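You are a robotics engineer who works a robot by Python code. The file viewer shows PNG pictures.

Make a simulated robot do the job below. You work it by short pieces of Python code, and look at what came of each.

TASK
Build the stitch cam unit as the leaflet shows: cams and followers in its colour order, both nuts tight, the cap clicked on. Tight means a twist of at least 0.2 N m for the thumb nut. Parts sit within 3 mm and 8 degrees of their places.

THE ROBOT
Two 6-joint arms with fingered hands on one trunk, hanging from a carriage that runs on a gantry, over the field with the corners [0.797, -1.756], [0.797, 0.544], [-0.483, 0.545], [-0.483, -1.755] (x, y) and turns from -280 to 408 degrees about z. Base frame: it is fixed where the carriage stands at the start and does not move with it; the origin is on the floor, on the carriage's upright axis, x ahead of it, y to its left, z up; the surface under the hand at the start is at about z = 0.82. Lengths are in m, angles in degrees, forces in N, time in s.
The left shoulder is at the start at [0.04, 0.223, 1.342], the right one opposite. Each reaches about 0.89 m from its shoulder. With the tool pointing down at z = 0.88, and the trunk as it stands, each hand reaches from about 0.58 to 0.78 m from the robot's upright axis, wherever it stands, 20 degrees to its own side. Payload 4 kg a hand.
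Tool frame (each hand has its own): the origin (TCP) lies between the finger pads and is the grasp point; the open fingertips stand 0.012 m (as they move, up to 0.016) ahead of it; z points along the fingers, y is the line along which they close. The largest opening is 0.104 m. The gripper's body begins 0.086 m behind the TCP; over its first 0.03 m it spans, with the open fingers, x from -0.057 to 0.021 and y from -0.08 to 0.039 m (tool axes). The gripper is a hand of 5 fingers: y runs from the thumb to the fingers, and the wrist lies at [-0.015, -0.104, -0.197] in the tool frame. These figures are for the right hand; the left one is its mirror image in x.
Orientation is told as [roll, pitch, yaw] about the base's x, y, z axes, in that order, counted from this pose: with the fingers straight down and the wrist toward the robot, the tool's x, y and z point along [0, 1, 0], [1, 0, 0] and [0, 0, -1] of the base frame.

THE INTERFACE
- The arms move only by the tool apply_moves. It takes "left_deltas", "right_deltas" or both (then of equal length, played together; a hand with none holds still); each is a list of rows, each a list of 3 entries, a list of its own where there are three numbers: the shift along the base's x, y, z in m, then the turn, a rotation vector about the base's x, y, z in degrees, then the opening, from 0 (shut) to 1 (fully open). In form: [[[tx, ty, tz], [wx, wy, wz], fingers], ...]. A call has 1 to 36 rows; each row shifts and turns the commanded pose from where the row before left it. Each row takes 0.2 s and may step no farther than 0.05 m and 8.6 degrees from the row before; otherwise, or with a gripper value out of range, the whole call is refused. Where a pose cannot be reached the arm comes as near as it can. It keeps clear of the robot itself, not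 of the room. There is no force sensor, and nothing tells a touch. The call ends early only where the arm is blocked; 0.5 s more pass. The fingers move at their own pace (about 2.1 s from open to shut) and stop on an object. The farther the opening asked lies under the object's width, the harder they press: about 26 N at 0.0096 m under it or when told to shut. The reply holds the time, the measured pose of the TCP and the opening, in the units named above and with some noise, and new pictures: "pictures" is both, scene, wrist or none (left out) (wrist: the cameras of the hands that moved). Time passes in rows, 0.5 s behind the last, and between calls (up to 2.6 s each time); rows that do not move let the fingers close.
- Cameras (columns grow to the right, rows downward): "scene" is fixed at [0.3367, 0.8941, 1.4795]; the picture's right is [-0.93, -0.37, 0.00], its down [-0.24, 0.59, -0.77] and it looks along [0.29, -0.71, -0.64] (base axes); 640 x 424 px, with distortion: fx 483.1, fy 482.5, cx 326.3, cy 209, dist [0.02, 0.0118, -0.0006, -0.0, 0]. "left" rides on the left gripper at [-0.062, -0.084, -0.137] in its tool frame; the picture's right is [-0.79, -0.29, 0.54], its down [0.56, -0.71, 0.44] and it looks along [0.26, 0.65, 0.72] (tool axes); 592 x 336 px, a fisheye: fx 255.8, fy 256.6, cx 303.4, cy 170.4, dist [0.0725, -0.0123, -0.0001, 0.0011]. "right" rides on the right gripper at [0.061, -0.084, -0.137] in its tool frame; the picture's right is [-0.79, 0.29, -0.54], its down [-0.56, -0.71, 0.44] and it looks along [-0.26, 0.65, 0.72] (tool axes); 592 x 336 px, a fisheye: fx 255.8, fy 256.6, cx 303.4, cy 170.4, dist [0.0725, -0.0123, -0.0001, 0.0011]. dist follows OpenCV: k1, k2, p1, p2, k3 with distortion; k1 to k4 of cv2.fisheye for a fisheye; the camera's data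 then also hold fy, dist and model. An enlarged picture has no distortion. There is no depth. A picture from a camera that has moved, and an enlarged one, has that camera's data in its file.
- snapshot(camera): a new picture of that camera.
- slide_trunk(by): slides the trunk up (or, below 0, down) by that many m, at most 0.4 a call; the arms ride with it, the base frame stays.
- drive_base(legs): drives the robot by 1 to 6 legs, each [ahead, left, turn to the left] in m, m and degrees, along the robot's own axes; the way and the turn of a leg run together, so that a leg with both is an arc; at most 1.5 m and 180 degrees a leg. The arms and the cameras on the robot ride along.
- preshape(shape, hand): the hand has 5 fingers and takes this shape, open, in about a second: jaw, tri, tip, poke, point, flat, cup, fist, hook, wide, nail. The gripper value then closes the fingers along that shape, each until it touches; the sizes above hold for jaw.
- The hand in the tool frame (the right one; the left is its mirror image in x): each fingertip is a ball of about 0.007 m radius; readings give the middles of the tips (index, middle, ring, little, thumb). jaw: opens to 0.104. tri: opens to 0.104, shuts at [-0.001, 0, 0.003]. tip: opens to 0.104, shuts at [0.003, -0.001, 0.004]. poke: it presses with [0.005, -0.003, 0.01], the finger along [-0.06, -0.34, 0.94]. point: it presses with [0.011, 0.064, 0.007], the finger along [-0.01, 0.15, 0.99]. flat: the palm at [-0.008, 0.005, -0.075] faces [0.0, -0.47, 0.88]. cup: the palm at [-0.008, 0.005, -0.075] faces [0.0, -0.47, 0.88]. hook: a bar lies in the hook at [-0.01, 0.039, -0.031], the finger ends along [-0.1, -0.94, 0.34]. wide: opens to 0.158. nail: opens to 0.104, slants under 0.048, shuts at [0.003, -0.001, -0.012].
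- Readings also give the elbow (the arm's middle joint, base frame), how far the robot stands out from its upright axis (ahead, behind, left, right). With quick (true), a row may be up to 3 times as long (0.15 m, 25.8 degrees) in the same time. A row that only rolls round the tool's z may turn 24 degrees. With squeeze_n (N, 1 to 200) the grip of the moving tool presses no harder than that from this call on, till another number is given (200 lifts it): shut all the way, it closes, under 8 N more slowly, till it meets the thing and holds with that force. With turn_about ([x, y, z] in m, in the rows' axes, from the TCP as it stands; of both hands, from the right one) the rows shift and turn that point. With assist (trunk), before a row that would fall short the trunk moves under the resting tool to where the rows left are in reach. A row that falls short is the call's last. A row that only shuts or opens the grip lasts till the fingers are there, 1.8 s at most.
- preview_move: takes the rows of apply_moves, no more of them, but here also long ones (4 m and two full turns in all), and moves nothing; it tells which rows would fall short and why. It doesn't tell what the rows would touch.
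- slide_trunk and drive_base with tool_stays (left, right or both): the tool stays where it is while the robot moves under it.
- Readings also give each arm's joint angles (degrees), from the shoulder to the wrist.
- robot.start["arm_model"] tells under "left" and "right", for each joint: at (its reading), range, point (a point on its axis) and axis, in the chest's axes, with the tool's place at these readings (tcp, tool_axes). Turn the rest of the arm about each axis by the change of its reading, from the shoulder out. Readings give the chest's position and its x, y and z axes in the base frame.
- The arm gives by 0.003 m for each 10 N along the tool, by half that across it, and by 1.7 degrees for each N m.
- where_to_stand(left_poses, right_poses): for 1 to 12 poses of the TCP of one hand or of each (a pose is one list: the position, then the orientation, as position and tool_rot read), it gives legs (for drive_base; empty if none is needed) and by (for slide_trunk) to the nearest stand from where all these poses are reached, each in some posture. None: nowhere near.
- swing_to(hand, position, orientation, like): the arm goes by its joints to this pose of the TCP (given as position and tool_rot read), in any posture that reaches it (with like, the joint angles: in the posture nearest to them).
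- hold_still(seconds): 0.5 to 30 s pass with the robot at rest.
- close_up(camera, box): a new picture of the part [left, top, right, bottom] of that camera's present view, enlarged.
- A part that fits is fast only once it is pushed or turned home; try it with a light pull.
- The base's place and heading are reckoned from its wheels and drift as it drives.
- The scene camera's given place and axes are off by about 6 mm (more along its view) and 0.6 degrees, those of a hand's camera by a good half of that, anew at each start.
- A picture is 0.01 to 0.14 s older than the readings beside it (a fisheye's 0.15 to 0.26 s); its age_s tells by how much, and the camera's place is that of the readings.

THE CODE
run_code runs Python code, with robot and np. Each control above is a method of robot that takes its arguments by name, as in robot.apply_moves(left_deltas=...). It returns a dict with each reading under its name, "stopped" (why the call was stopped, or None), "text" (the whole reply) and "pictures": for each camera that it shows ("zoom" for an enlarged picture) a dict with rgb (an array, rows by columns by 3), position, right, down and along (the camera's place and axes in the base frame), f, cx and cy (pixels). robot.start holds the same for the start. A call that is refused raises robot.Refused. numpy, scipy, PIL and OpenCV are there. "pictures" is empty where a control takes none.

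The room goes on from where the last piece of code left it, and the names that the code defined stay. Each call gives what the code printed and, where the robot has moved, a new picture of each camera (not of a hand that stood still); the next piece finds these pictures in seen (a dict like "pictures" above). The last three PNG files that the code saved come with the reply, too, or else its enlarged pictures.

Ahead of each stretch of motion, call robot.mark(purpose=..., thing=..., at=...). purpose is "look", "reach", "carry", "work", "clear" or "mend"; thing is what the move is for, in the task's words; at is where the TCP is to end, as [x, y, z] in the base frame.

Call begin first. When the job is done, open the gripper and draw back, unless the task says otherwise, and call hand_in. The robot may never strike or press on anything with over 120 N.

Request:
begin()

```text
The code runs in /workdir/runs/start0.
clock: 0.0
left_position: [0.5918, 0.4249, 1.2132]
left_tool_rot: [0.0, 0.0, 0.0]
left_gripper_width: 0.1036
left_shape: jaw
left_fingertips: [[-0.0111, 0.058, 0.0035], [0.0101, 0.0592, 0.0041], [0.0314, 0.0587, -0.0002], [0.0545, 0.0547, -0.0183], [0.0001, -0.0592, 0.0022]]
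left_joint angles: [49.2, 27.7, 0.0, 97.9, 28.8, -109.2, 3.9]
left_elbow: [0.29, 0.3828, 1.1668]
right_position: [0.4871, -0.3862, 1.0865]
right_tool_rot: [-0.1, 0.0, 0.1]
right_gripper_width: 0.1036
right_shape: jaw
right_fingertips: [[0.0109, 0.057, 0.0029], [-0.0099, 0.0589, 0.0039], [-0.0305, 0.059, 0.0004], [-0.0545, 0.0557, -0.0183], [-0.0001, -0.0591, 0.0027]]
right_joint angles: [-32.4, 114.1, 0.0, 125.9, 36.6, -32.6, 83.5]
right_elbow: [0.1427, -0.5377, 1.4446]
trunk travel left (down, up): [-0.675, 0.125]
robot x, y, heading: [-0.0016, -0.001, 0.0]
stands out: [0.668, 0.094, 0.487, 0.617]
chest position: [-0.0012, 0.0004, 1.3427]
chest axes: [[1.0, 0.0, 0.0], [0.0, 1.0, 0.0], [0.0, 0.0, 1.0]]
at 0 s; pictures: scene, right, left
```

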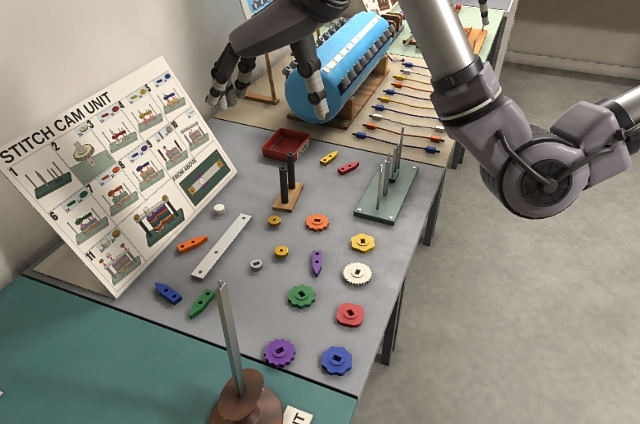

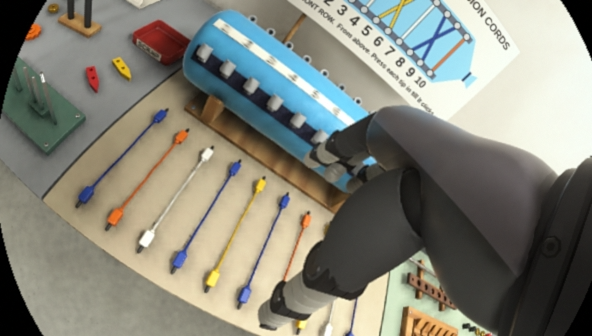

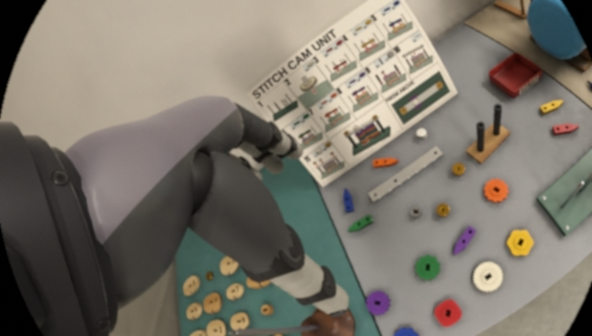

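```python
import json
from PIL import Image
print(robot.start.keys())
print(robot.start['arm_model'])
for k,v in robot.start['pictures'].items():
    print(k,{a:(b if a!='rgb' else b.shape) for a,b in v.items()})
r=robot.close_up(camera='scene',box=[0,50,240,300])
z=r['pictures']['zoom']
print(z['rgb'].shape,{a:b for a,b in z.items() if a!='rgb'})
print(r['text'])
```

```text
dict_keys(['stopped', 'text', 'clock', 'left_position', 'left_tool_rot', 'left_gripper_width', 'left_shape', 'left_fingertips', 'left_joint angles', 'left_elbow', 'right_position', 'right_tool_rot', 'right_gripper_width', 'right_shape', 'right_fingertips', 'right_joint angles', 'right_elbow', 'trunk travel left (down, up)', 'robot x, y, heading', 'stands out', 'chest position', 'chest axes', 'pictures', 'arm_model'])
{'left': {'at': [49.24, 27.71, 0.0, 97.87, 28.76, -109.18, 3.87], 'range': [[-66.0, 170.0], [-23.0, 147.0], [0.0, 0.0], [2.0, 144.0], [-164.0, 164.0], [-115.0, 115.0], [-172.0, 172.0]], 'point': [[0.04, 0.1524, 0.0], [0.04, 0.223, 0.0], [0.1092, 0.271, -0.0597], [0.2905, 0.383, -0.176], [0.3682, 0.3906, -0.1082], [0.4881, 0.4397, 0.0686], [0.5212, 0.4397, 0.0247]], 'axis': [[0.0, -1.0, 0.0], [0.6529, 0.0, 0.7575], [0.0, 0.0, 0.0], [0.3522, -0.8853, -0.3036], [-0.5548, 0.0637, -0.8295], [-0.0538, -0.9977, -0.0406], [-0.6019, 0.0, 0.7986]], 'slides': [False, False, False, False, False, False, False], 'tcp': [0.5926, 0.4247, -0.1286], 'tool_axes': [[-0.0001, 1.0, 0.0], [1.0, 0.0001, 0.0001], [0.0001, 0.0, -1.0]]}, 'right': {'at': [-32.41, 114.09, 0.0, 125.93, 36.58, -32.61, 83.51], 'range': [[-66.0, 170.0], [-23.0, 147.0], [0.0, 0.0], [2.0, 144.0], [-164.0, 164.0], [-115.0, 115.0], [-172.0, 172.0]], 'point': [[0.04, -0.1523, 0.0], [0.04, -0.223, 0.0], [0.0626, -0.3172, 0.0356], [0.1408, -0.5372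, 0.1024], [0.2161, -0.5066, 0.0384], [0.3824, -0.4011, -0.0578], [0.4155, -0.4011, -0.1017]], 'axis': [[0.0, -1.0, 0.0], [-0.8443, 0.0, 0.5359], [0.0, 0.0, 0.0], [0.4892, 0.4081, 0.7708], [0.5553, 0.5357, -0.6361], [0.7937, -0.1128, 0.5978], [0.6017, 0.0003, -0.7988]], 'slides': [False, False, False, False, False, False, False], 'tcp': [0.4868, -0.3861, -0.255], 'tool_axes': [[-0.0003, 1.0, 0.0001], [1.0, 0.0003, -0.0002], [-0.0002, 0.0001, -1.0]]}}
scene {'position': array([0.3367, 0.8941, 1.4795]), 'right': array([-0.9276, -0.3736,  0.    ]), 'down': array([-0.2381,  0.5911, -0.7706]), 'along': array([ 0.2879, -0.7148, -0.6373]), 'f': 483.1, 'cx': 326.3, 'cy': 209.0, 'fy': 482.5, 'dist': array([ 0.02  ,  0.0118, -0.0006, -0.    ,  0.    ]), 'model': 'radial', 'age_s': 0.026, 'rgb': (424, 640, 3)}
right {'position': array([ 0.4021, -0.3253,  1.2236]), 'right': array([ 0.2887, -0.7887,  0.5428]), 'down': array([-0.7064, -0.5581, -0.4352]), 'along': array([ 0.6462, -0.2578, -0.7183]), 'f': 255.8, 'cx': 303.4, 'cy': 170.4, 'fy': 256.6, 'dist': array([ 0.0725, -0.0123, -0.0001,  0.0011]), 'model': 'fisheye', 'age_s': 0.192, 'rgb': (336, 592, 3)}
left {'position': array([0.5082, 0.3629, 1.3507]), 'right': array([-0.2882, -0.789 , -0.5427]), 'down': array([-0.7054,  0.5582, -0.4368]), 'along': array([ 0.6476,  0.257 , -0.7175]), 'f': 255.8, 'cx': 303.4, 'cy': 170.4, 'fy': 256.6, 'dist': array([ 0.0725, -0.0123, -0.0001,  0.0011]), 'model': 'fisheye', 'age_s': 0.203, 'rgb': (336, 592, 3)}
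(422, 640, 3) {'position': array([0.3367, 0.8941, 1.4795]), 'right': array([-0.9276, -0.3736,  0.    ]), 'down': array([-0.2381,  0.5911, -0.7706]), 'along': array([ 0.2879, -0.7148, -0.6373]), 'f': 817.3, 'cx': 552.9, 'cy': 268.3, 'age_s': 0.026}
1.69 times; it has an f, cx and cy of its own
at 0 s; pictures: 002_zoom.png
```

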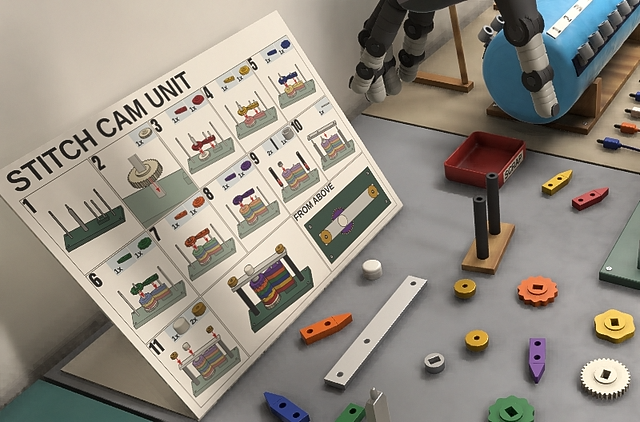

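```python
import cv2
def zoom(cam,box,name=None):
    r=robot.close_up(camera=cam,box=box)
    z=r['pictures']['zoom']
    if name: Image.fromarray(z['rgb']).save(name)
    return z
z1=zoom('scene',[20,130,126,200],'a.png')
z2=zoom('scene',[95,75,201,145],'b.png')
z3=zoom('scene',[55,180,161,250],'c.png')
```

```text
at 0 s; pictures: a.png, b.png, c.png
```

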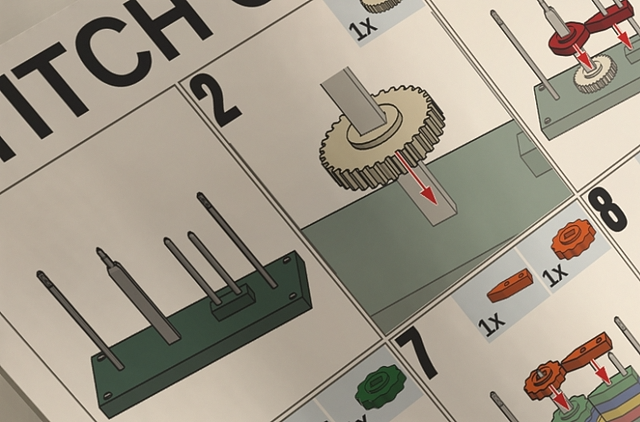

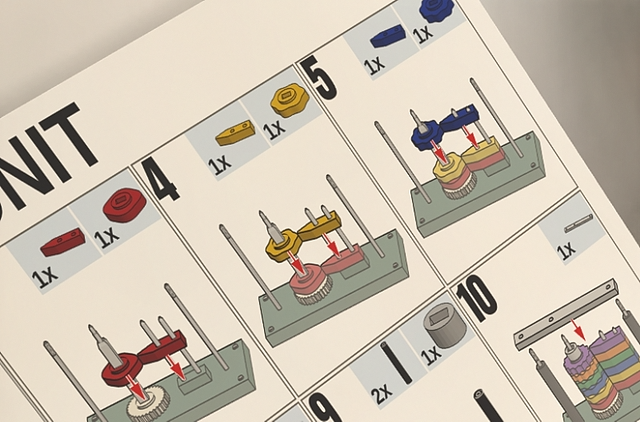

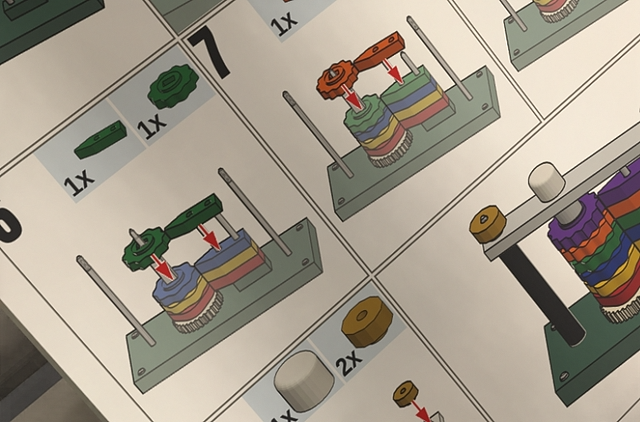

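```python
z1=zoom('scene',[120,120,226,190],'a.png')
z2=zoom('scene',[125,150,245,245],'b.png')
z3=zoom('scene',[70,222,176,292],'c.png')
```

```text
at 0 s; pictures: a.png, b.png, c.png
```

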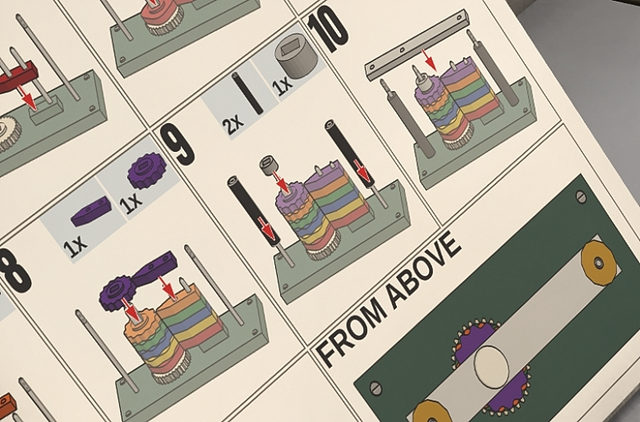

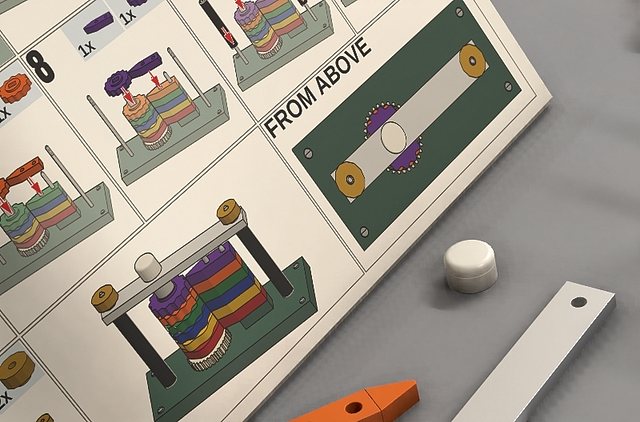

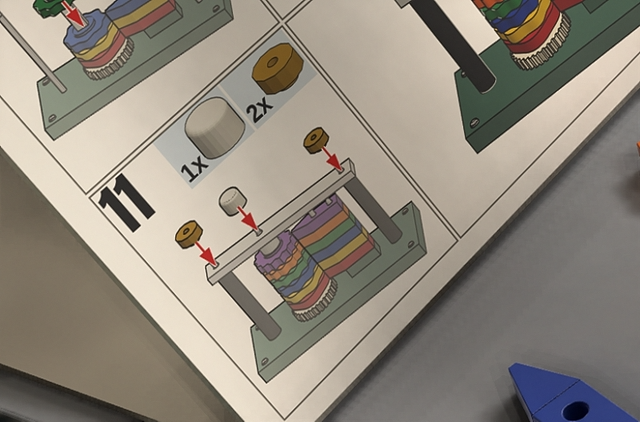

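```python
z1=zoom('scene',[310,115,450,230],'a.png')
z2=zoom('scene',[240,195,400,301],'b.png')
z3=zoom('scene',[240,275,400,381],'c.png')
```

```text
at 0 s; pictures: a.png, b.png, c.png
```

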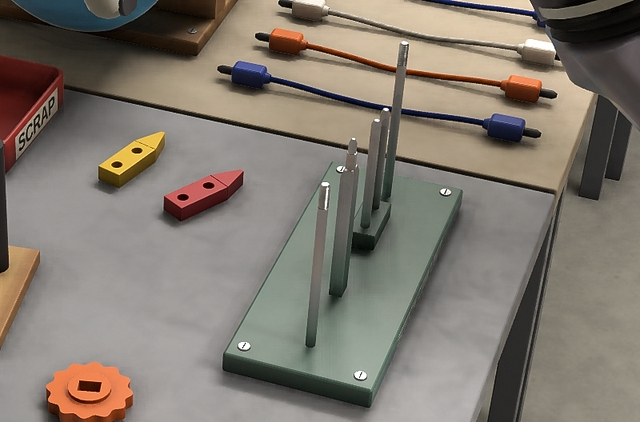

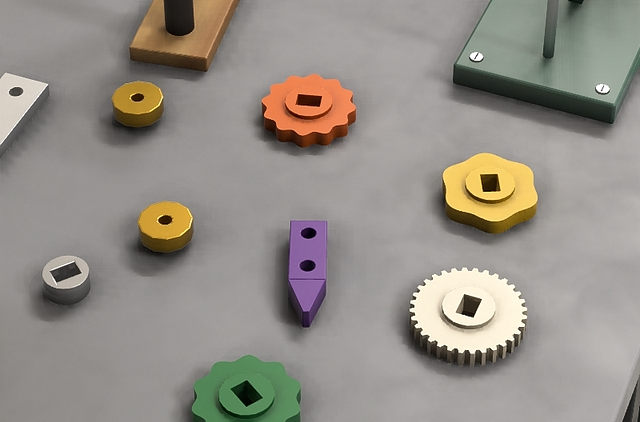

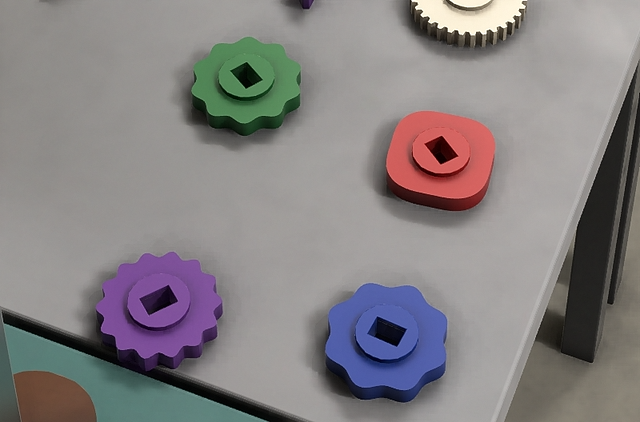

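```python
z1=zoom('scene',[140,230,270,325],'a.png')
z2=zoom('scene',[245,125,375,225],'b.png')
z3=zoom('left',[440,40,592,240],'c.png')
```

```text
at 0 s; pictures: a.png, b.png, c.png
```

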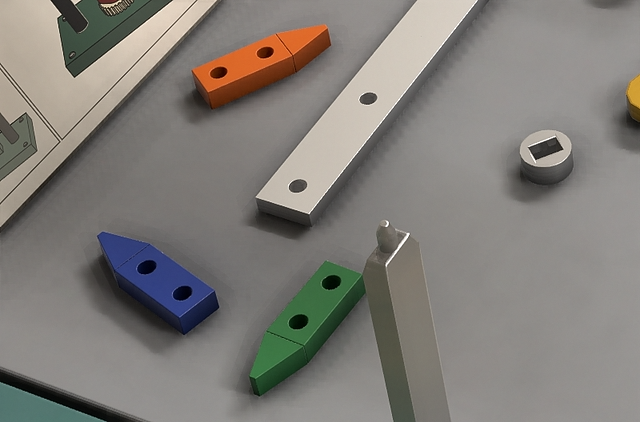

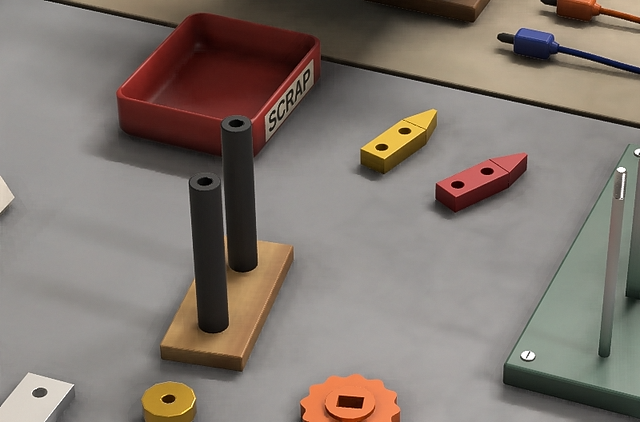

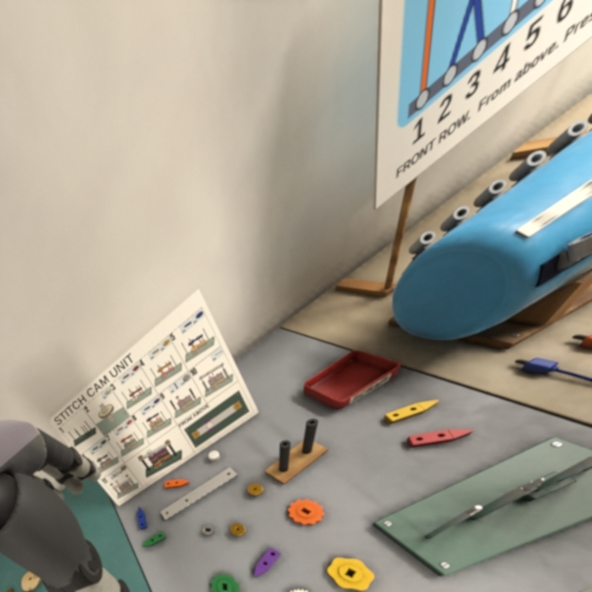

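```python
from scipy.spatial.transform import Rotation as Rot
from scipy.optimize import least_squares
np.set_printoptions(precision=4,suppress=True,linewidth=160)
def camR(p): return np.array([p['right'],p['down'],p['along']]).T
def rayc(p,uv):
    uv=np.atleast_2d(np.array(uv,float))
    K=np.array([[p['f'],0,p['cx']],[0,p.get('fy',p['f']),p['cy']],[0,0,1]])
    m=p.get('model')
    if m=='fisheye':
        xd=(uv[:,0]-p['cx'])/p['f']; yd=(uv[:,1]-p['cy'])/p['fy']
        td=np.hypot(xd,yd); t=td.copy(); k=p['dist']
        for i in range(20):
            t=t-(t*(1+k[0]*t**2+k[1]*t**4+k[2]*t**6+k[3]*t**8)-td)/(1+3*k[0]*t**2+5*k[1]*t**4+7*k[2]*t**6+9*k[3]*t**8)
        s=np.sin(t)/np.maximum(td,1e-9)
        d=np.c_[xd*s,yd*s,np.cos(t)]
    elif m=='radial':
        n=cv2.undistortPoints(uv.reshape(-1,1,2),K,np.array(p['dist'])).reshape(-1,2)
        d=np.c_[n,np.ones(len(n))]
    else:
        d=np.c_[(uv[:,0]-p['cx'])/p['f'],(uv[:,1]-p['cy'])/p['f'],np.ones(len(uv))]
    return d/np.linalg.norm(d,axis=1,keepdims=True)
def ray(p,uv): return rayc(p,uv)@camR(p).T
def onz(p,uv,z):
    d=ray(p,uv); o=np.array(p['position'])
    r=o+d*((z-o[2])/d[:,2])[:,None]
    return r[0] if np.ndim(uv)==1 else r
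def proj(p,P):
    P0=np.array(P,float); P=np.atleast_2d(P0)
    c=(P-p['position'])@camR(p)
    m=p.get('model')
    if m=='fisheye':
        r=np.hypot(c[:,0],c[:,1]); t=np.arctan2(r,c[:,2]); k=p['dist']
        td=t*(1+k[0]*t**2+k[1]*t**4+k[2]*t**6+k[3]*t**8)
        uv=np.c_[p['cx']+p['f']*td*c[:,0]/r,p['cy']+p['fy']*td*c[:,1]/r]
    elif m=='radial':
        x=c[:,0]/c[:,2];y=c[:,1]/c[:,2];r2=x*x+y*y;k=p['dist']
        g=1+k[0]*r2+k[1]*r2**2+k[4]*r2**3
        uv=np.c_[p['cx']+p['f']*(x*g+2*k[2]*x*y+k[3]*(r2+2*x*x)),p['cy']+p['fy']*(y*g+k[2]*(r2+2*y*y)+2*k[3]*x*y)]
    else:
        uv=np.c_[p['cx']+p['f']*c[:,0]/c[:,2],p['cy']+p['f']*c[:,1]/c[:,2]]
    return uv[0] if P0.ndim==1 else uv
def tri(obs):
    A=np.zeros((3,3));b=np.zeros(3)
    for p,uv in obs:
        d=ray(p,uv)[0];M=np.eye(3)-np.outer(d,d);A+=M;b+=M@p['position']
    X=np.linalg.solve(A,b)
    return X,[np.linalg.norm(np.cross(ray(p,uv)[0],X-p['position'])) for p,uv in obs]
S0=robot.start['pictures']['scene'];L0=robot.start['pictures']['left'];R0=robot.start['pictures']['right']
items=dict(gear=((357,272),(488,276)),red=((350,313),(447,313)),yellow=((362,241),(520,242)),blue=((337,359),None),green=((301,294),(428,267)),orange=((317,221),(496,190)),purple=((279,350),(378,302)),
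 collar=((256,263),(415,212)),nut1=((281,250),(443,209)),nut2=((274,220),(458,169)),cap=((219,207),(421,132)),fyellow=((328,158),(551,106)),fred=((349,167),(565,128)),fpurple=((317,262),(464,239)),forange=((191,243),(384,161)),fblue=((168,292),(348,200)),fgreen=((202,302),(361,223)))
for k,(a,b) in items.items():
    print(k,onz(S0,a,0.83), None if b is None else (onz(L0,b,0.83),tri([(S0,a),(L0,b)])))
```

```text
gear [0.5109 0.312  0.83  ] (array([0.5202, 0.3036, 0.83  ]), (array([0.5175, 0.301 , 0.8165]), [np.float64(0.003186092843825332), np.float64(0.0031856556217847555)]))
red [0.4912 0.4043 0.83  ] (array([0.5006, 0.3996, 0.83  ]), (array([0.4969, 0.399 , 0.8214]), [np.float64(0.0037784731615558742), np.float64(0.003778166327915271)]))
yellow [0.5288 0.2306 0.83  ] (array([0.5375, 0.2206, 0.83  ]), (array([0.5359, 0.2153, 0.814 ]), [np.float64(0.0026482715410425517), np.float64(0.0026476444748780798)]))
blue [0.4801 0.4943 0.83  ] None
green [0.5842 0.3974 0.83  ] (array([0.5935, 0.3904, 0.83  ]), (array([0.5917, 0.3899, 0.8195]), [np.float64(0.0035420842528029713), np.float64(0.003541284156045925)]))
orange [0.6334 0.2085 0.83  ] (array([0.6452, 0.1966, 0.83  ]), (array([0.6459, 0.1899, 0.8118]), [np.float64(0.004168994283235441), np.float64(0.004168457735477452)]))
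purple [0.5696 0.5131 0.83  ] (array([0.5795, 0.5087, 0.83  ]), (array([0.5764, 0.5094, 0.8226]), [np.float64(0.004183138327499623), np.float64(0.004182398818770856)]))
collar [0.6923 0.3606 0.83  ] (array([0.7042, 0.3568, 0.83  ]), (array([0.701 , 0.3557, 0.8243]), [np.float64(0.005073438141709863), np.float64(0.0050727982725125645)]))
nut1 [0.6644 0.3123 0.83  ] (array([0.6764, 0.3058, 0.83  ]), (array([0.6745, 0.3037, 0.8204]), [np.float64(0.004871040476575937), np.float64(0.004870506270778453)]))
nut2 [0.7164 0.2386 0.83  ] (array([0.7297, 0.2301, 0.83  ]), (array([0.729 , 0.2264, 0.8185]), [np.float64(0.00527112208080727), np.float64(0.005270645010063898)]))
cap [0.8434 0.2444 0.83  ] (array([0.8608, 0.2382, 0.83  ]), (array([0.8558, 0.237 , 0.8253]), [np.float64(0.006944447069881419), np.float64(0.006944138280591518)]))
fyellow [ 0.6987 -0.0156  0.83  ] (array([ 0.7116, -0.0388,  0.83  ]), (array([ 0.7234, -0.0692,  0.7915]), [np.float64(0.0032248275291603466), np.float64(0.0032237853419775915)]))
fred [0.6386 0.0014 0.83  ] (array([ 0.653 , -0.0183,  0.83  ]), (array([ 0.6586, -0.0446,  0.7957]), [np.float64(0.004179738686313444), np.float64(0.004179218568026159)]))
fpurple [0.5882 0.3159 0.83  ] (array([0.6026, 0.3046, 0.83  ]), (array([0.6004, 0.3013, 0.8126]), [np.float64(0.0054131444156515825), np.float64(0.005412946364010279)]))
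forange [0.8349 0.36   0.83  ] (array([0.8532, 0.3514, 0.83  ]), (array([0.8508, 0.3503, 0.8209]), [np.float64(0.007112389115024473), np.float64(0.007111943318458419)]))
fblue [0.801  0.4795 0.83  ] (array([0.8182, 0.4732, 0.83  ]), (array([0.8151, 0.4731, 0.8219]), [np.float64(0.006849135912977438), np.float64(0.006848445294360269)]))
fgreen [0.7338 0.4765 0.83  ] (array([0.7494, 0.47  , 0.83  ]), (array([0.7466, 0.4701, 0.821 ]), [np.float64(0.006397674614689986), np.float64(0.006397058984659919)]))
at 0 s; pictures: none, as the robot has not moved
```

```python
import time,os
print(os.getcwd(), os.cpu_count())
def zc(cam,uv,w=None,name=None):
    W,H=(640,424) if cam=='scene' else (592,336)
    if w is None: w=W/6
    h=w*H/W
    l=min(max(uv[0]-w/2,0),W-w);t=min(max(uv[1]-h/2,0),H-h)
    r=robot.close_up(camera=cam,box=[int(round(l)),int(round(t)),int(round(l+w)),int(round(t+h))])
    z=r['pictures']['zoom']
    if name: Image.fromarray(z['rgb']).save(name)
    return z
a=zc('scene',(392,160),60,'a.png'); print({k:v for k,v in a.items() if k!='rgb'},a['rgb'].shape)
b=zc('right',(45,100),90,'b.png'); print({k:v for k,v in b.items() if k!='rgb'},b['rgb'].shape)
c=zc('left',(488,276),60,'c.png'); print({k:v for k,v in c.items() if k!='rgb'},c['rgb'].shape)
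```

```text
/workdir/runs/start0 2
{'position': array([0.3367, 0.8941, 1.4795]), 'right': array([-0.9276, -0.3736,  0.    ]), 'down': array([-0.2381,  0.5911, -0.7706]), 'along': array([ 0.2879, -0.7148, -0.6373]), 'f': 5095.4, 'cx': -372.7, 'cy': 728.3, 'age_s': 0.026} (422, 640, 3)
{'position': array([ 0.4021, -0.3253,  1.2236]), 'right': array([ 0.2887, -0.7887,  0.5428]), 'down': array([-0.7064, -0.5581, -0.4352]), 'along': array([ 0.6462, -0.2578, -0.7183]), 'f': 307.0, 'cx': 658.2, 'cy': 658.2, 'age_s': 0.192} (592, 592, 3)
{'position': array([0.5082, 0.3629, 1.3507]), 'right': array([-0.2882, -0.789 , -0.5427]), 'down': array([-0.7054,  0.5582, -0.4368]), 'along': array([ 0.6476,  0.257 , -0.7175]), 'f': 1349.0, 'cx': -938.4, 'cy': -408.2, 'age_s': 0.203} (592, 592, 3)
at 0 s; pictures: a.png, b.png, c.png
```

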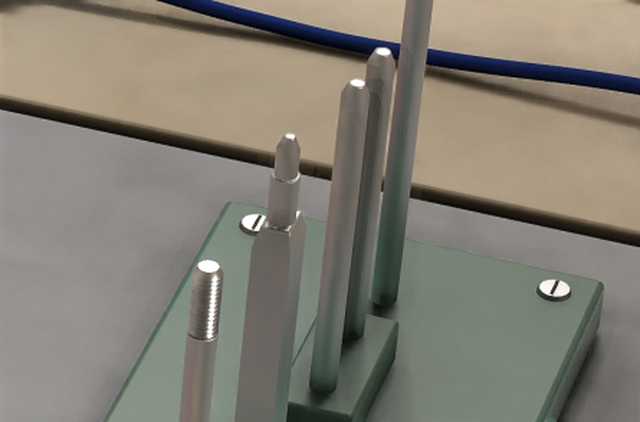

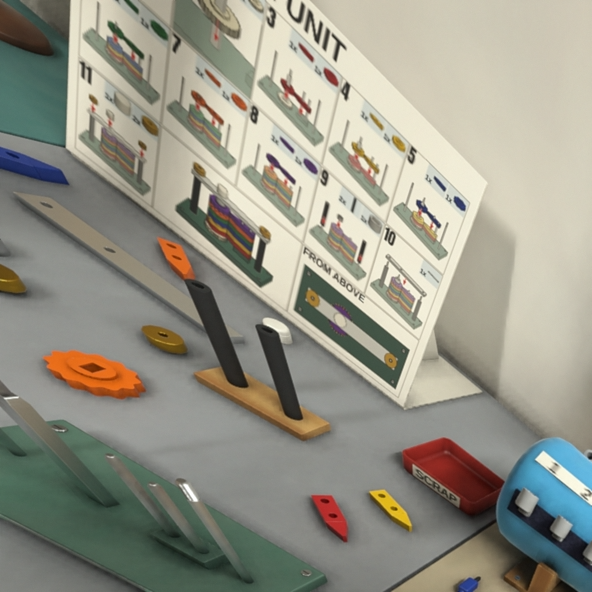

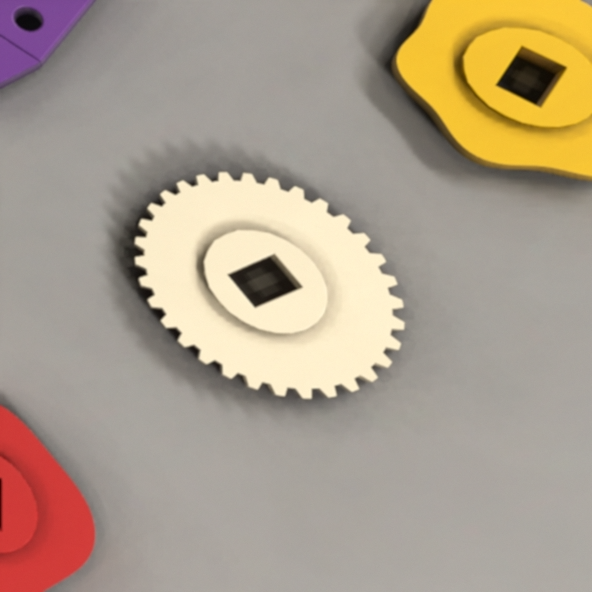

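```python
for i in range(4):
    r=robot.snapshot(camera='left')
    p=r['pictures']['left']
    print(p['position'],p['right'],p['along'])
print(r.keys()); print(r['text'])
import inspect
print([m for m in dir(robot) if not m.startswith('_')])
```

```text
[0.5082 0.3629 1.3507] [-0.2882 -0.789  -0.5427] [ 0.6476  0.257  -0.7175]
[0.5082 0.3629 1.3507] [-0.2882 -0.789  -0.5427] [ 0.6476  0.257  -0.7175]
[0.5082 0.3629 1.3507] [-0.2882 -0.789  -0.5427] [ 0.6476  0.257  -0.7175]
[0.5082 0.3629 1.3507] [-0.2882 -0.789  -0.5427] [ 0.6476  0.257  -0.7175]
dict_keys(['stopped', 'text', 'taken', 'pictures'])
taken
['Refused', 'start']
at 0 s; pictures: none, as the robot has not moved
```

```python
lib=r'''
AM=robot.start['arm_model']
R_DOWN=np.array([[0,1,0],[1,0,0],[0,0,-1.]]).T
def rpy2R(rpy): return Rot.from_euler('xyz',rpy,degrees=True).as_matrix()@R_DOWN
def R2rpy(R): return Rot.from_matrix(R@R_DOWN.T).as_euler('xyz',degrees=True)
def Rz(a): return Rot.from_euler('z',a,degrees=True).as_matrix()
def rod(a,t):
    K=np.array([[0,-a[2],a[1]],[a[2],0,-a[0]],[-a[1],a[0],0]]);return np.eye(3)+np.sin(t)*K+(1-np.cos(t))*K@K
JI=[0,1,3,4,5,6]
_AM={}
for h in ('left','right'):
    m=AM[h]
    _AM[h]=dict(at=np.array(m['at'])[JI],rng=np.array(m['range'])[JI],pt=np.array(m['point'])[JI],ax=np.array([np.array(a)/np.linalg.norm(a) for a in np.array(m['axis'])[JI]]),tcp=np.array(m['tcp']),R=Rot.from_matrix(np.array(m['tool_axes']).T).as_matrix())
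def fk(h,q,full=False):
    m=_AM[h];R=np.eye(3);t=np.zeros(3);pts=[];axs=[]
    for i in range(6):
        pts.append(R@m['pt'][i]+t);axs.append(R@m['ax'][i])
        Ri=rod(m['ax'][i],np.radians(q[i]-m['at'][i]))
        t=t+R@(m['pt'][i]-Ri@m['pt'][i]);R=R@Ri
    P=R@m['tcp']+t;RR=R@m['R']
    return (P,RR,np.array(pts),np.array(axs)) if full else (P,RR)
def ik(h,P,R,q0,it=60,clip=True):
    m=_AM[h];q=np.array(q0,float)
    for k in range(it):
        p,r,pts,axs=fk(h,q,True)
        e=np.r_[P-p,0.3*Rot.from_matrix(R@r.T).as_rotvec()]
        if np.linalg.norm(e)<2e-5: break
        J=np.r_[np.cross(axs,p-pts).T,0.3*axs.T]
        dq=np.linalg.solve(J.T@J+1e-5*np.eye(6),J.T@e)
        n=np.abs(dq).max()
        if n>0.35: dq*=0.35/n
        q=q+np.degrees(dq)
        if clip: q=np.clip(q,m['rng'][:,0],m['rng'][:,1])
    return q,np.linalg.norm(e)
def margin(h,q):
    m=_AM[h];return np.minimum(q-m['rng'][:,0],m['rng'][:,1]-q).min()
def tochest(P,R,stand):
    # stand = (x,y,z,heading)
    Rc=Rz(stand[3]);return Rc.T@(np.array(P)-np.array(stand[:3])),Rc.T@R
def q6(q7): return np.array(q7)[JI]
def allik(h,P,R,n=24,seed=0):
    rs=np.random.RandomState(seed);m=_AM[h];out=[]
    for i in range(n):
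        q,e=ik(h,P,R,rs.uniform(m['rng'][:,0],m['rng'][:,1])*0.8+0.1*m['rng'].sum(1),it=40)
        if e<1e-3 and not any(np.abs(q-o).max()<2 for o in out): out.append(q)
    return out
'''
exec(lib)
st=(0,0,1.3427,0)
for h in ('left','right'):
    print(h,fk(h,q6(robot.start[h+'_joint angles'])))
for zc_ in (1.3427,1.44,1.25,1.15):
  for P in ([0.52,0.10,0.92],[0.52,0.30,0.83],[0.85,0.24,0.83]):
    for h in ('left','right'):
        sols=allik(h,*tochest(P,rpy2R([0,0,0]),(0,0,zc_,0)))
        print(zc_,P,h,[np.round(s).astype(int).tolist() for s in sols])
```

```text
left (array([ 0.5925,  0.4244, -0.1289]), array([[ 0.0003,  1.    , -0.0005],
       [ 1.    , -0.0003, -0.0006],
       [-0.0006, -0.0005, -1.    ]]))
right (array([ 0.487 , -0.3863, -0.2549]), array([[-0.    ,  1.    ,  0.    ],
       [ 1.    ,  0.    , -0.0001],
       [-0.0001,  0.    , -1.    ]]))
1.3427 [0.52, 0.1, 0.92] left []
1.3427 [0.52, 0.1, 0.92] right []
1.3427 [0.52, 0.3, 0.83] left [[6, 5, 94, 5, -63, 0]]
1.3427 [0.52, 0.3, 0.83] right []
1.3427 [0.85, 0.24, 0.83] left []
1.3427 [0.85, 0.24, 0.83] right []
1.44 [0.52, 0.1, 0.92] left []
1.44 [0.52, 0.1, 0.92] right []
1.44 [0.52, 0.3, 0.83] left [[8, 4, 74, 5, -45, -1], [8, 18, 67, -155, 40, 169]]
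1.44 [0.52, 0.3, 0.83] right []
1.44 [0.85, 0.24, 0.83] left []
1.44 [0.85, 0.24, 0.83] right []
1.25 [0.52, 0.1, 0.92] left []
1.25 [0.52, 0.1, 0.92] right []
1.25 [0.52, 0.3, 0.83] left [[9, 6, 107, 5, -79, 2]]
1.25 [0.52, 0.3, 0.83] right []
1.25 [0.85, 0.24, 0.83] left []
1.25 [0.85, 0.24, 0.83] right []
1.15 [0.52, 0.1, 0.92] left []
1.15 [0.52, 0.1, 0.92] right []
1.15 [0.52, 0.3, 0.83] left [[17, 7, 117, 7, -97, 3], [-54, 143, 115, -1, -26, 144], [17, 34, 109, -148, 86, -169]]
1.15 [0.52, 0.3, 0.83] right []
1.15 [0.85, 0.24, 0.83] left []
1.15 [0.85, 0.24, 0.83] right []
at 0 s; pictures: none, as the robot has not moved
```

```python
def yawrange(h,Pc,mg=3):
    s=1 if h=='left' else -1
    seed=np.array([10,20,80,0,-50,0.])
    ok={}
    best=None
    for y0 in (0,-40*s,40*s,-80*s):
        q,e=ik(h,np.array(Pc),rpy2R([0,0,y0]),seed)
        if e<1e-3 and margin(h,q)>mg: best=(y0,q);break
    if best is None: return None
    res=[]
    for d in (-10,10):
        y,q=best
        while abs(y)<270:
            q2,e=ik(h,np.array(Pc),rpy2R([0,0,y+d]),q,it=15)
            if e>1e-3 or margin(h,q2)<mg or np.abs(q2-q).max()>45: break
            q=q2;y+=d
        res.append(y)
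    return tuple(res)
t=time.time()
for dz in (-0.62,-0.52,-0.42,-0.32):
    print('dz',dz)
    for x in (0.2,0.3,0.4,0.5,0.6,0.7):
        print(x,' '.join('%12s'%(str(yawrange('left',[x,y,dz]))) for y in (-0.1,0,0.1,0.2,0.3,0.4,0.5,0.6)))
print(time.time()-t)
```

```text
dz -0.62
0.2         None         None  (-130, -50)   (-130, 20)  (-140, 150)  (-150, 160)  (-160, 170)    (-120, 0)
0.3         None         None  (-150, -40)   (-130, 30)  (-130, 150)  (-140, 160)  (-150, 180)   (-50, 170)
0.4         None         None  (-180, -30)   (-170, 70)  (-160, 160)  (-150, 170)   (-70, 150)   (-20, 120)
0.5         None  (-100, -60)  (-110, -10)  (-100, 110)   (-90, 120)   (-60, 110)   (-30, 100)     (10, 70)
0.6         None         None    (-50, 30)    (-50, 50)    (-40, 60)    (-10, 50)         None         None
0.7         None         None         None         None         None         None         None         None
dz -0.52
0.2         None         None         None  (-110, -10)  (-130, 130)   (-10, 120)    (40, 130)  (-160, -50)
0.3         None         None  (-100, -70)  (-100, -10)  (-110, 120)  (-120, 120)  (-120, 120)     (0, 150)
0.4         None         None  (-100, -50)   (-100, 10)  (-110, 120)  (-110, 120)  (-110, 140)   (-60, 170)
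0.5         None         None  (-160, -30)   (-130, 40)  (-160, 160)  (-110, 160)   (-70, 140)   (-30, 120)
0.6         None   (-80, -60)     (-90, 0)    (-90, 90)   (-70, 100)   (-50, 100)    (-20, 80)     (20, 50)
0.7         None         None    (-20, 10)    (-30, 30)    (-10, 40)         None         None         None
dz -0.42
0.2         None         None         None         None         None         None         None         None
0.3         None         None         None   (-90, -60)  (-110, -30)     (20, 90)         None  (-110, -70)
0.4         None         None         None   (-80, -10)  (-100, 100)   (-100, 90)     (0, 100)   (-90, -10)
0.5         None         None   (-90, -50)    (-90, 10)   (-90, 100)   (-90, 110)  (-100, 120)   (-50, 140)
0.6         None  (-110, -80)  (-110, -20)  (-110, 120)  (-100, 130)   (-80, 120)   (-50, 110)    (-10, 90)
0.7         None   (-50, -40)    (-60, 20)    (-60, 60)    (-40, 70)    (-30, 70)     (10, 50)         None
dz -0.32
0.2         None         None         None         None         None         None         None         None
0.3         None         None         None         None         None         None         None         None
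0.4         None         None         None         None    (-90, 80)     (20, 60)  (-100, -70)   (-80, -50)
0.5         None         None         None     (-60, 0)    (-80, 80)    (-80, 80)    (-80, 90)   (-70, 110)
0.6         None         None   (-90, -30)    (-80, 30)   (-80, 100)   (-90, 110)   (-60, 130)   (-30, 110)
0.7         None         None     (-70, 0)    (-70, 80)    (-60, 80)    (-40, 80)    (-10, 70)         None
23.52129340171814
at 0 s; pictures: none, as the robot has not moved
```

```python
lib2=r'''
from PIL import ImageDraw
CUR={'scene':S0,'left':L0,'right':R0}
DEL={c:np.zeros(6) for c in CUR}      # mount corrections, camera frame (m, rad)
def corr(p,cam=None,d=None):
    cam=cam or p['cam']; d=DEL[cam] if d is None else d
    q=dict(p); R=p['Rraw'] if 'Rraw' in p else Rot.from_matrix(camR(p)).as_matrix(); o=p['oraw'] if 'oraw' in p else np.array(p['position'])
    q['Rraw']=R;q['oraw']=o;q['cam']=cam
    R2=R@Rot.from_rotvec(d[3:]).as_matrix()
    q['position']=o+R@d[:3]
    R2=R2@p.get('Rv',np.eye(3))
    q['right'],q['down'],q['along']=R2.T
    return q
def grab(cam,P,size):
    """enlarged picture that covers a ball of this diameter about P"""
    p=corr(CUR[cam],cam);W,H=(640,424) if cam=='scene' else (592,336)
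    d=np.array(P)-p['position'];d/=np.linalg.norm(d);a=np.cross(d,[0,0,1.]);a/=np.linalg.norm(a);b=np.cross(d,a)
    uv=proj(p,[np.array(P)+size/2*(np.cos(t)*a+np.sin(t)*b) for t in np.linspace(0,2*np.pi,16)])
    l,t=uv.min(0);r_,b_=uv.max(0)
    box=[int(max(0,np.floor(l))),int(max(0,np.floor(t))),int(min(W,np.ceil(r_))),int(min(H,np.ceil(b_)))]
    for i,(lo,hi,M) in enumerate(((0,2,W),(1,3,H))):
        while box[hi]-box[lo]<16:
            box[lo]=max(0,box[lo]-1);box[hi]=min(M,box[hi]+1)
    z=robot.close_up(camera=cam,box=box)['pictures']['zoom']
    return corr(z,cam)
def virt(z,P,size,n=300,up=(0,0,1.)):
    z=corr(z);o=z['position'];d=np.array(P)-o;D=np.linalg.norm(d);d/=D
    r=np.cross(d,up);r/=np.linalg.norm(r);dn=np.cross(d,r)
    v=dict(position=o,right=r,down=dn,along=d,f=n*D/size,cx=(n-1)/2,cy=(n-1)/2,cam=z['cam'],Rraw=z['Rraw'],oraw=z['oraw'])
    R2=z['Rraw']@Rot.from_rotvec(DEL[z['cam']][3:]).as_matrix();v['Rv']=R2.T@camR(v)
    g=np.mgrid[0:n,0:n][::-1].reshape(2,-1).T
    uv=proj(z,o+ray(v,g)).astype(np.float32).reshape(n,n,2)
    v['rgb']=cv2.remap(z['rgb'],uv[...,0],uv[...,1],cv2.INTER_CUBIC)
    return v
def view(cam,P,size,n=300,up=(0,0,1.)): return virt(grab(cam,P,size*1.25),P,size,n,up)
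def ortho(z,P,size,n=300):
    """top view: x up, y left"""
    g=np.mgrid[0:n,0:n].reshape(2,-1).T
    W=np.c_[P[0]-(g[:,0]-(n-1)/2)*size/n,P[1]-(g[:,1]-(n-1)/2)*size/n,np.full(len(g),P[2])]
    uv=proj(z,W).astype(np.float32).reshape(n,n,2)
    return cv2.remap(z['rgb'],uv[...,0],uv[...,1],cv2.INTER_CUBIC)
def mosaic(ims,cols,name,ticks=0,labels=None):
    ims=[i['rgb'] if isinstance(i,dict) else i for i in ims]
    h=max(i.shape[0] for i in ims);w=max(i.shape[1] for i in ims);rows=-(-len(ims)//cols)
    M=np.zeros((rows*h,cols*w,3),np.uint8)
    for k,i in enumerate(ims):
        i=i.copy()
        if ticks:
            for a in range(0,i.shape[0],ticks):
                for b in range(0,i.shape[1],ticks): i[a:a+1,b:b+1]=(255,0,255)
        if labels: cv2.putText(i,str(labels[k]),(3,14),cv2.FONT_HERSHEY_SIMPLEX,0.45,(255,255,0),1)
        M[k//cols*h:k//cols*h+i.shape[0],k%cols*w:k%cols*w+i.shape[1]]=i
    Image.fromarray(M).save(name)
'''
exec(lib2)
ZT=0.82
scr=[onz(S0,uv,0.834) for uv in ((360,210.5),(389.5,218),(384.5,167),(410.5,172.5))]
print(np.array(scr))
C=np.mean(scr,0)+[0.004,-0.008,0.05]
vs=[view(c,C,0.26,600) for c in ('scene','left','right')]
mosaic(vs[:2],2,'a.png');mosaic(vs[2:],1,'b.png')
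```

```text
[[ 0.5612  0.1484  0.834 ]
 [ 0.4973  0.1486  0.834 ]
 [ 0.5596 -0.0241  0.834 ]
 [ 0.4976 -0.025   0.834 ]]
at 0 s; pictures: a.png, b.png
```

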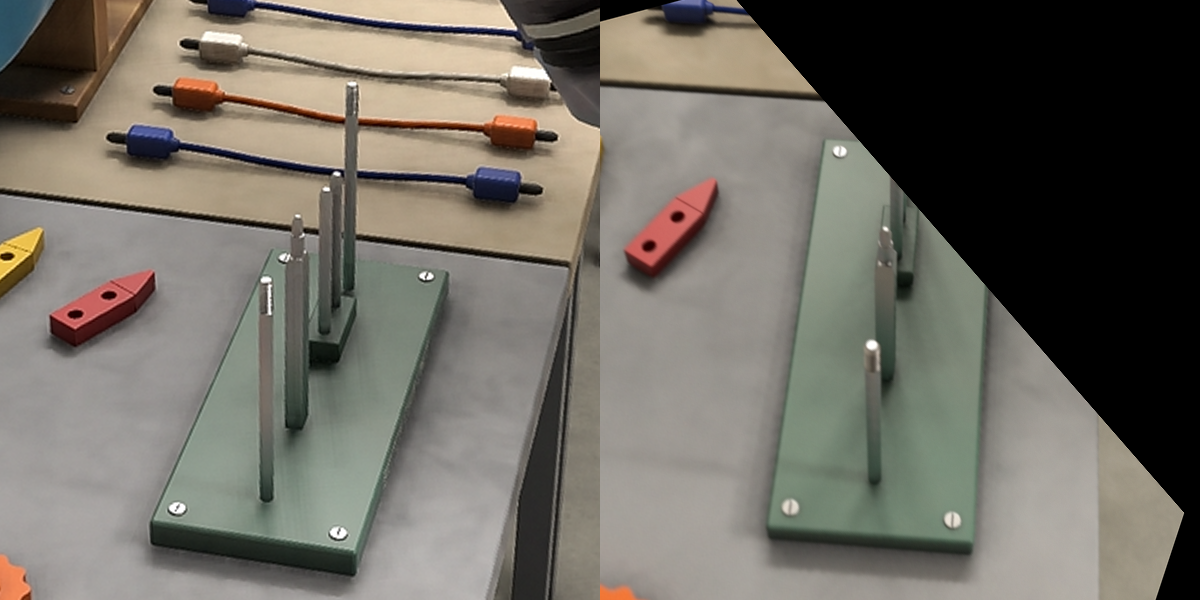

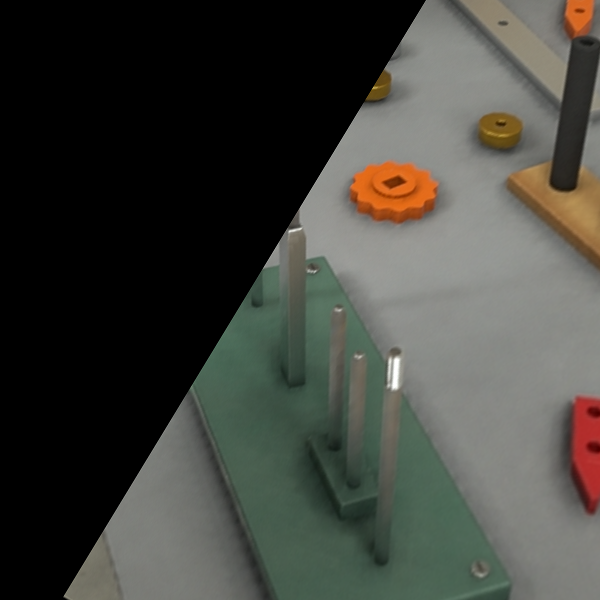

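```python
lib3=r'''
def bundle(OBS,X0=None,extra=None,verbose=True):
    names=sorted({o[1] for o in OBS});cams=list(DEL)
    X0=dict(X0 or {})
    for n in names:
        if n not in X0:
            ob=[(corr(o[0]),o[2]) for o in OBS if o[1]==n]
            X0[n]=tri(ob)[0] if len(ob)>1 else onz(ob[0][0],ob[0][1],0.83)
    dc=[(o[0].get('Rv',np.eye(3))@rayc(o[0],o[2])[0]) for o in OBS]
    sig={'scene':np.r_[0.006,0.006,0.012,[0.0105]*3],'left':np.r_[0.0035,0.0035,0.006,[0.006]*3],'right':np.r_[0.0035,0.0035,0.006,[0.006]*3]}
    def un(x): return {c:x[6*i:6*i+6] for i,c in enumerate(cams)},{n:x[18+3*i:21+3*i] for i,n in enumerate(names)}
    def f(x,raw=False):
        D,X=un(x);RD={c:Rot.from_rotvec(D[c][3:]).as_matrix() for c in cams};r=[]
        for o,d in zip(OBS,dc):
            p=o[0];c=p['cam'];w=p['Rraw']@(RD[c]@d);e=np.cross(w,X[o[1]]-p['oraw']-p['Rraw']@D[c][:3])
            r.append(e/(1 if raw else o[3]))
        if raw: return np.array(r)
        r+= [D[c]/sig[c] for c in cams]
        if extra: r.append(np.array(extra(X)))
        return np.concatenate(r)
    x0=np.r_[np.concatenate([DEL[c] for c in cams]),np.concatenate([X0[n] for n in names])]
    s=least_squares(f,x0,loss='soft_l1',f_scale=2,x_scale=0.001)
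    D,X=un(s.x);DEL.update({c:D[c].copy() for c in cams})
    e=np.linalg.norm(f(s.x,True),axis=1)
    sd=np.sqrt(np.diag(np.linalg.pinv(s.jac.T@s.jac)))
    if verbose:
        for i,c in enumerate(cams): print(c,np.round(DEL[c][:3]*1e3,1),np.round(np.degrees(DEL[c][3:]),2),'sd',np.round(sd[6*i:6*i+3]*1e3,1),np.round(np.degrees(sd[6*i+3:6*i+6]),2))
        print('rms mm',np.sqrt((e**2).mean())*1e3,'worst',[(OBS[i][0]['cam'],OBS[i][1],round(e[i]*1e3,2)) for i in np.argsort(-e)[:4]])
    return X
'''
exec(lib3)
OB=[]
for n,uv in dict(A=(177,508),B=(338,533),C=(286,258),D=(426,276),stud1=(266,280),shaft=(297,217),pin1=(326,188),pin2=(336,173),stud2=(352,85),fred_b=(76,314),fred_f=(109,295)).items(): OB.append((vs[0],n,uv,0.0007))
for n,uv in dict(A=(190,507),B=(352,520),C=(239,151),stud1=(272,346),shaft=(285,229),fred_b=(48,246),fred_f=(77,216)).items(): OB.append((vs[1],n,uv,0.0007))
for n,uv in dict(A=(313,268),C=(480,568),pin1=(339,308),pin2=(359,355),stud2=(395,352),orange=(395,182),nut2=(501,124)).items(): OB.append((vs[2],n,uv,0.0007))
Sx=corr(S0,'scene');Lx=corr(L0,'left')
for k in ('gear','red','yellow','green','orange','purple','collar','nut1','nut2','cap'):
    OB.append((Sx,k,items[k][0],0.002));OB.append((Lx,k,items[k][1],0.002))
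X=bundle(OB,extra=lambda X:[(X['A'][2]-X[k][2])/0.0002 for k in 'BCD'])
for k,v in X.items(): print(k,v)
```

```text
scene [ -2.6  -1.  -10.3] [0.43 0.06 0.15] sd [4.5 4.8 8. ] [0.28 0.26 0.28]
left [ 2.2  1.6 -1.8] [-0.09  0.06  0.22] sd [3.3 3.  4.2] [0.29 0.28 0.23]
right [ 0.6 -1.5  1.3] [ 0.13 -0.   -0.02] sd [3.3 3.3 4.7] [0.31 0.3  0.24]
rms mm 0.2852511142107912 worst [('scene', 'orange', np.float64(0.78)), ('left', 'orange', np.float64(0.75)), ('left', 'red', np.float64(0.65)), ('scene', 'red', np.float64(0.64))]
A [0.5692 0.1324 0.8341]
B [0.499  0.1331 0.8341]
C [ 0.5686 -0.0675  0.8341]
D [ 0.4986 -0.0668  0.8341]
cap [0.8504 0.2391 0.8361]
collar [0.698  0.3562 0.8337]
fred_b [ 0.6568 -0.0025  0.8307]
fred_f [ 0.6461 -0.0223  0.8302]
gear [0.5155 0.3032 0.8285]
green [0.5898 0.3902 0.8284]
nut1 [0.6708 0.3055 0.8318]
nut2 [0.724  0.2298 0.8316]
orange [0.641  0.1963 0.8294]
pin1 [0.5333 0.0032 0.9216]
pin2 [ 0.5334 -0.0187  0.9164]
purple [0.5755 0.5087 0.8282]
red [0.4957 0.3991 0.8299]
shaft [0.5335 0.0591 0.9407]
stud1 [0.5332 0.1163 0.9459]
stud2 [ 0.5331 -0.05    0.9451]
yellow [0.533  0.2206 0.8297]
at 0 s; pictures: none, as the robot has not moved
```

```python
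X['blue']=onz(corr(S0,'scene'),items['blue'][0],0.829)
names=['gear','red','yellow','blue','green','orange','purple','collar']
G={}
for k in names:
    G[k,'scene']=grab('scene',X[k],0.07)
    G[k,'left']=grab('left',X[k],0.07)
mosaic([ortho(G[k,'scene'],X[k],0.06,300) for k in names],4,'a.png',ticks=25,labels=names)
mosaic([ortho(G[k,'left'],X[k],0.06,300) for k in names],4,'b.png',ticks=25,labels=names)
mosaic([virt(G[k,'scene'],X[k],0.06,300) for k in names],4,'c.png',labels=names)
```

```text
at 0 s; pictures: a.png, b.png, c.png
```

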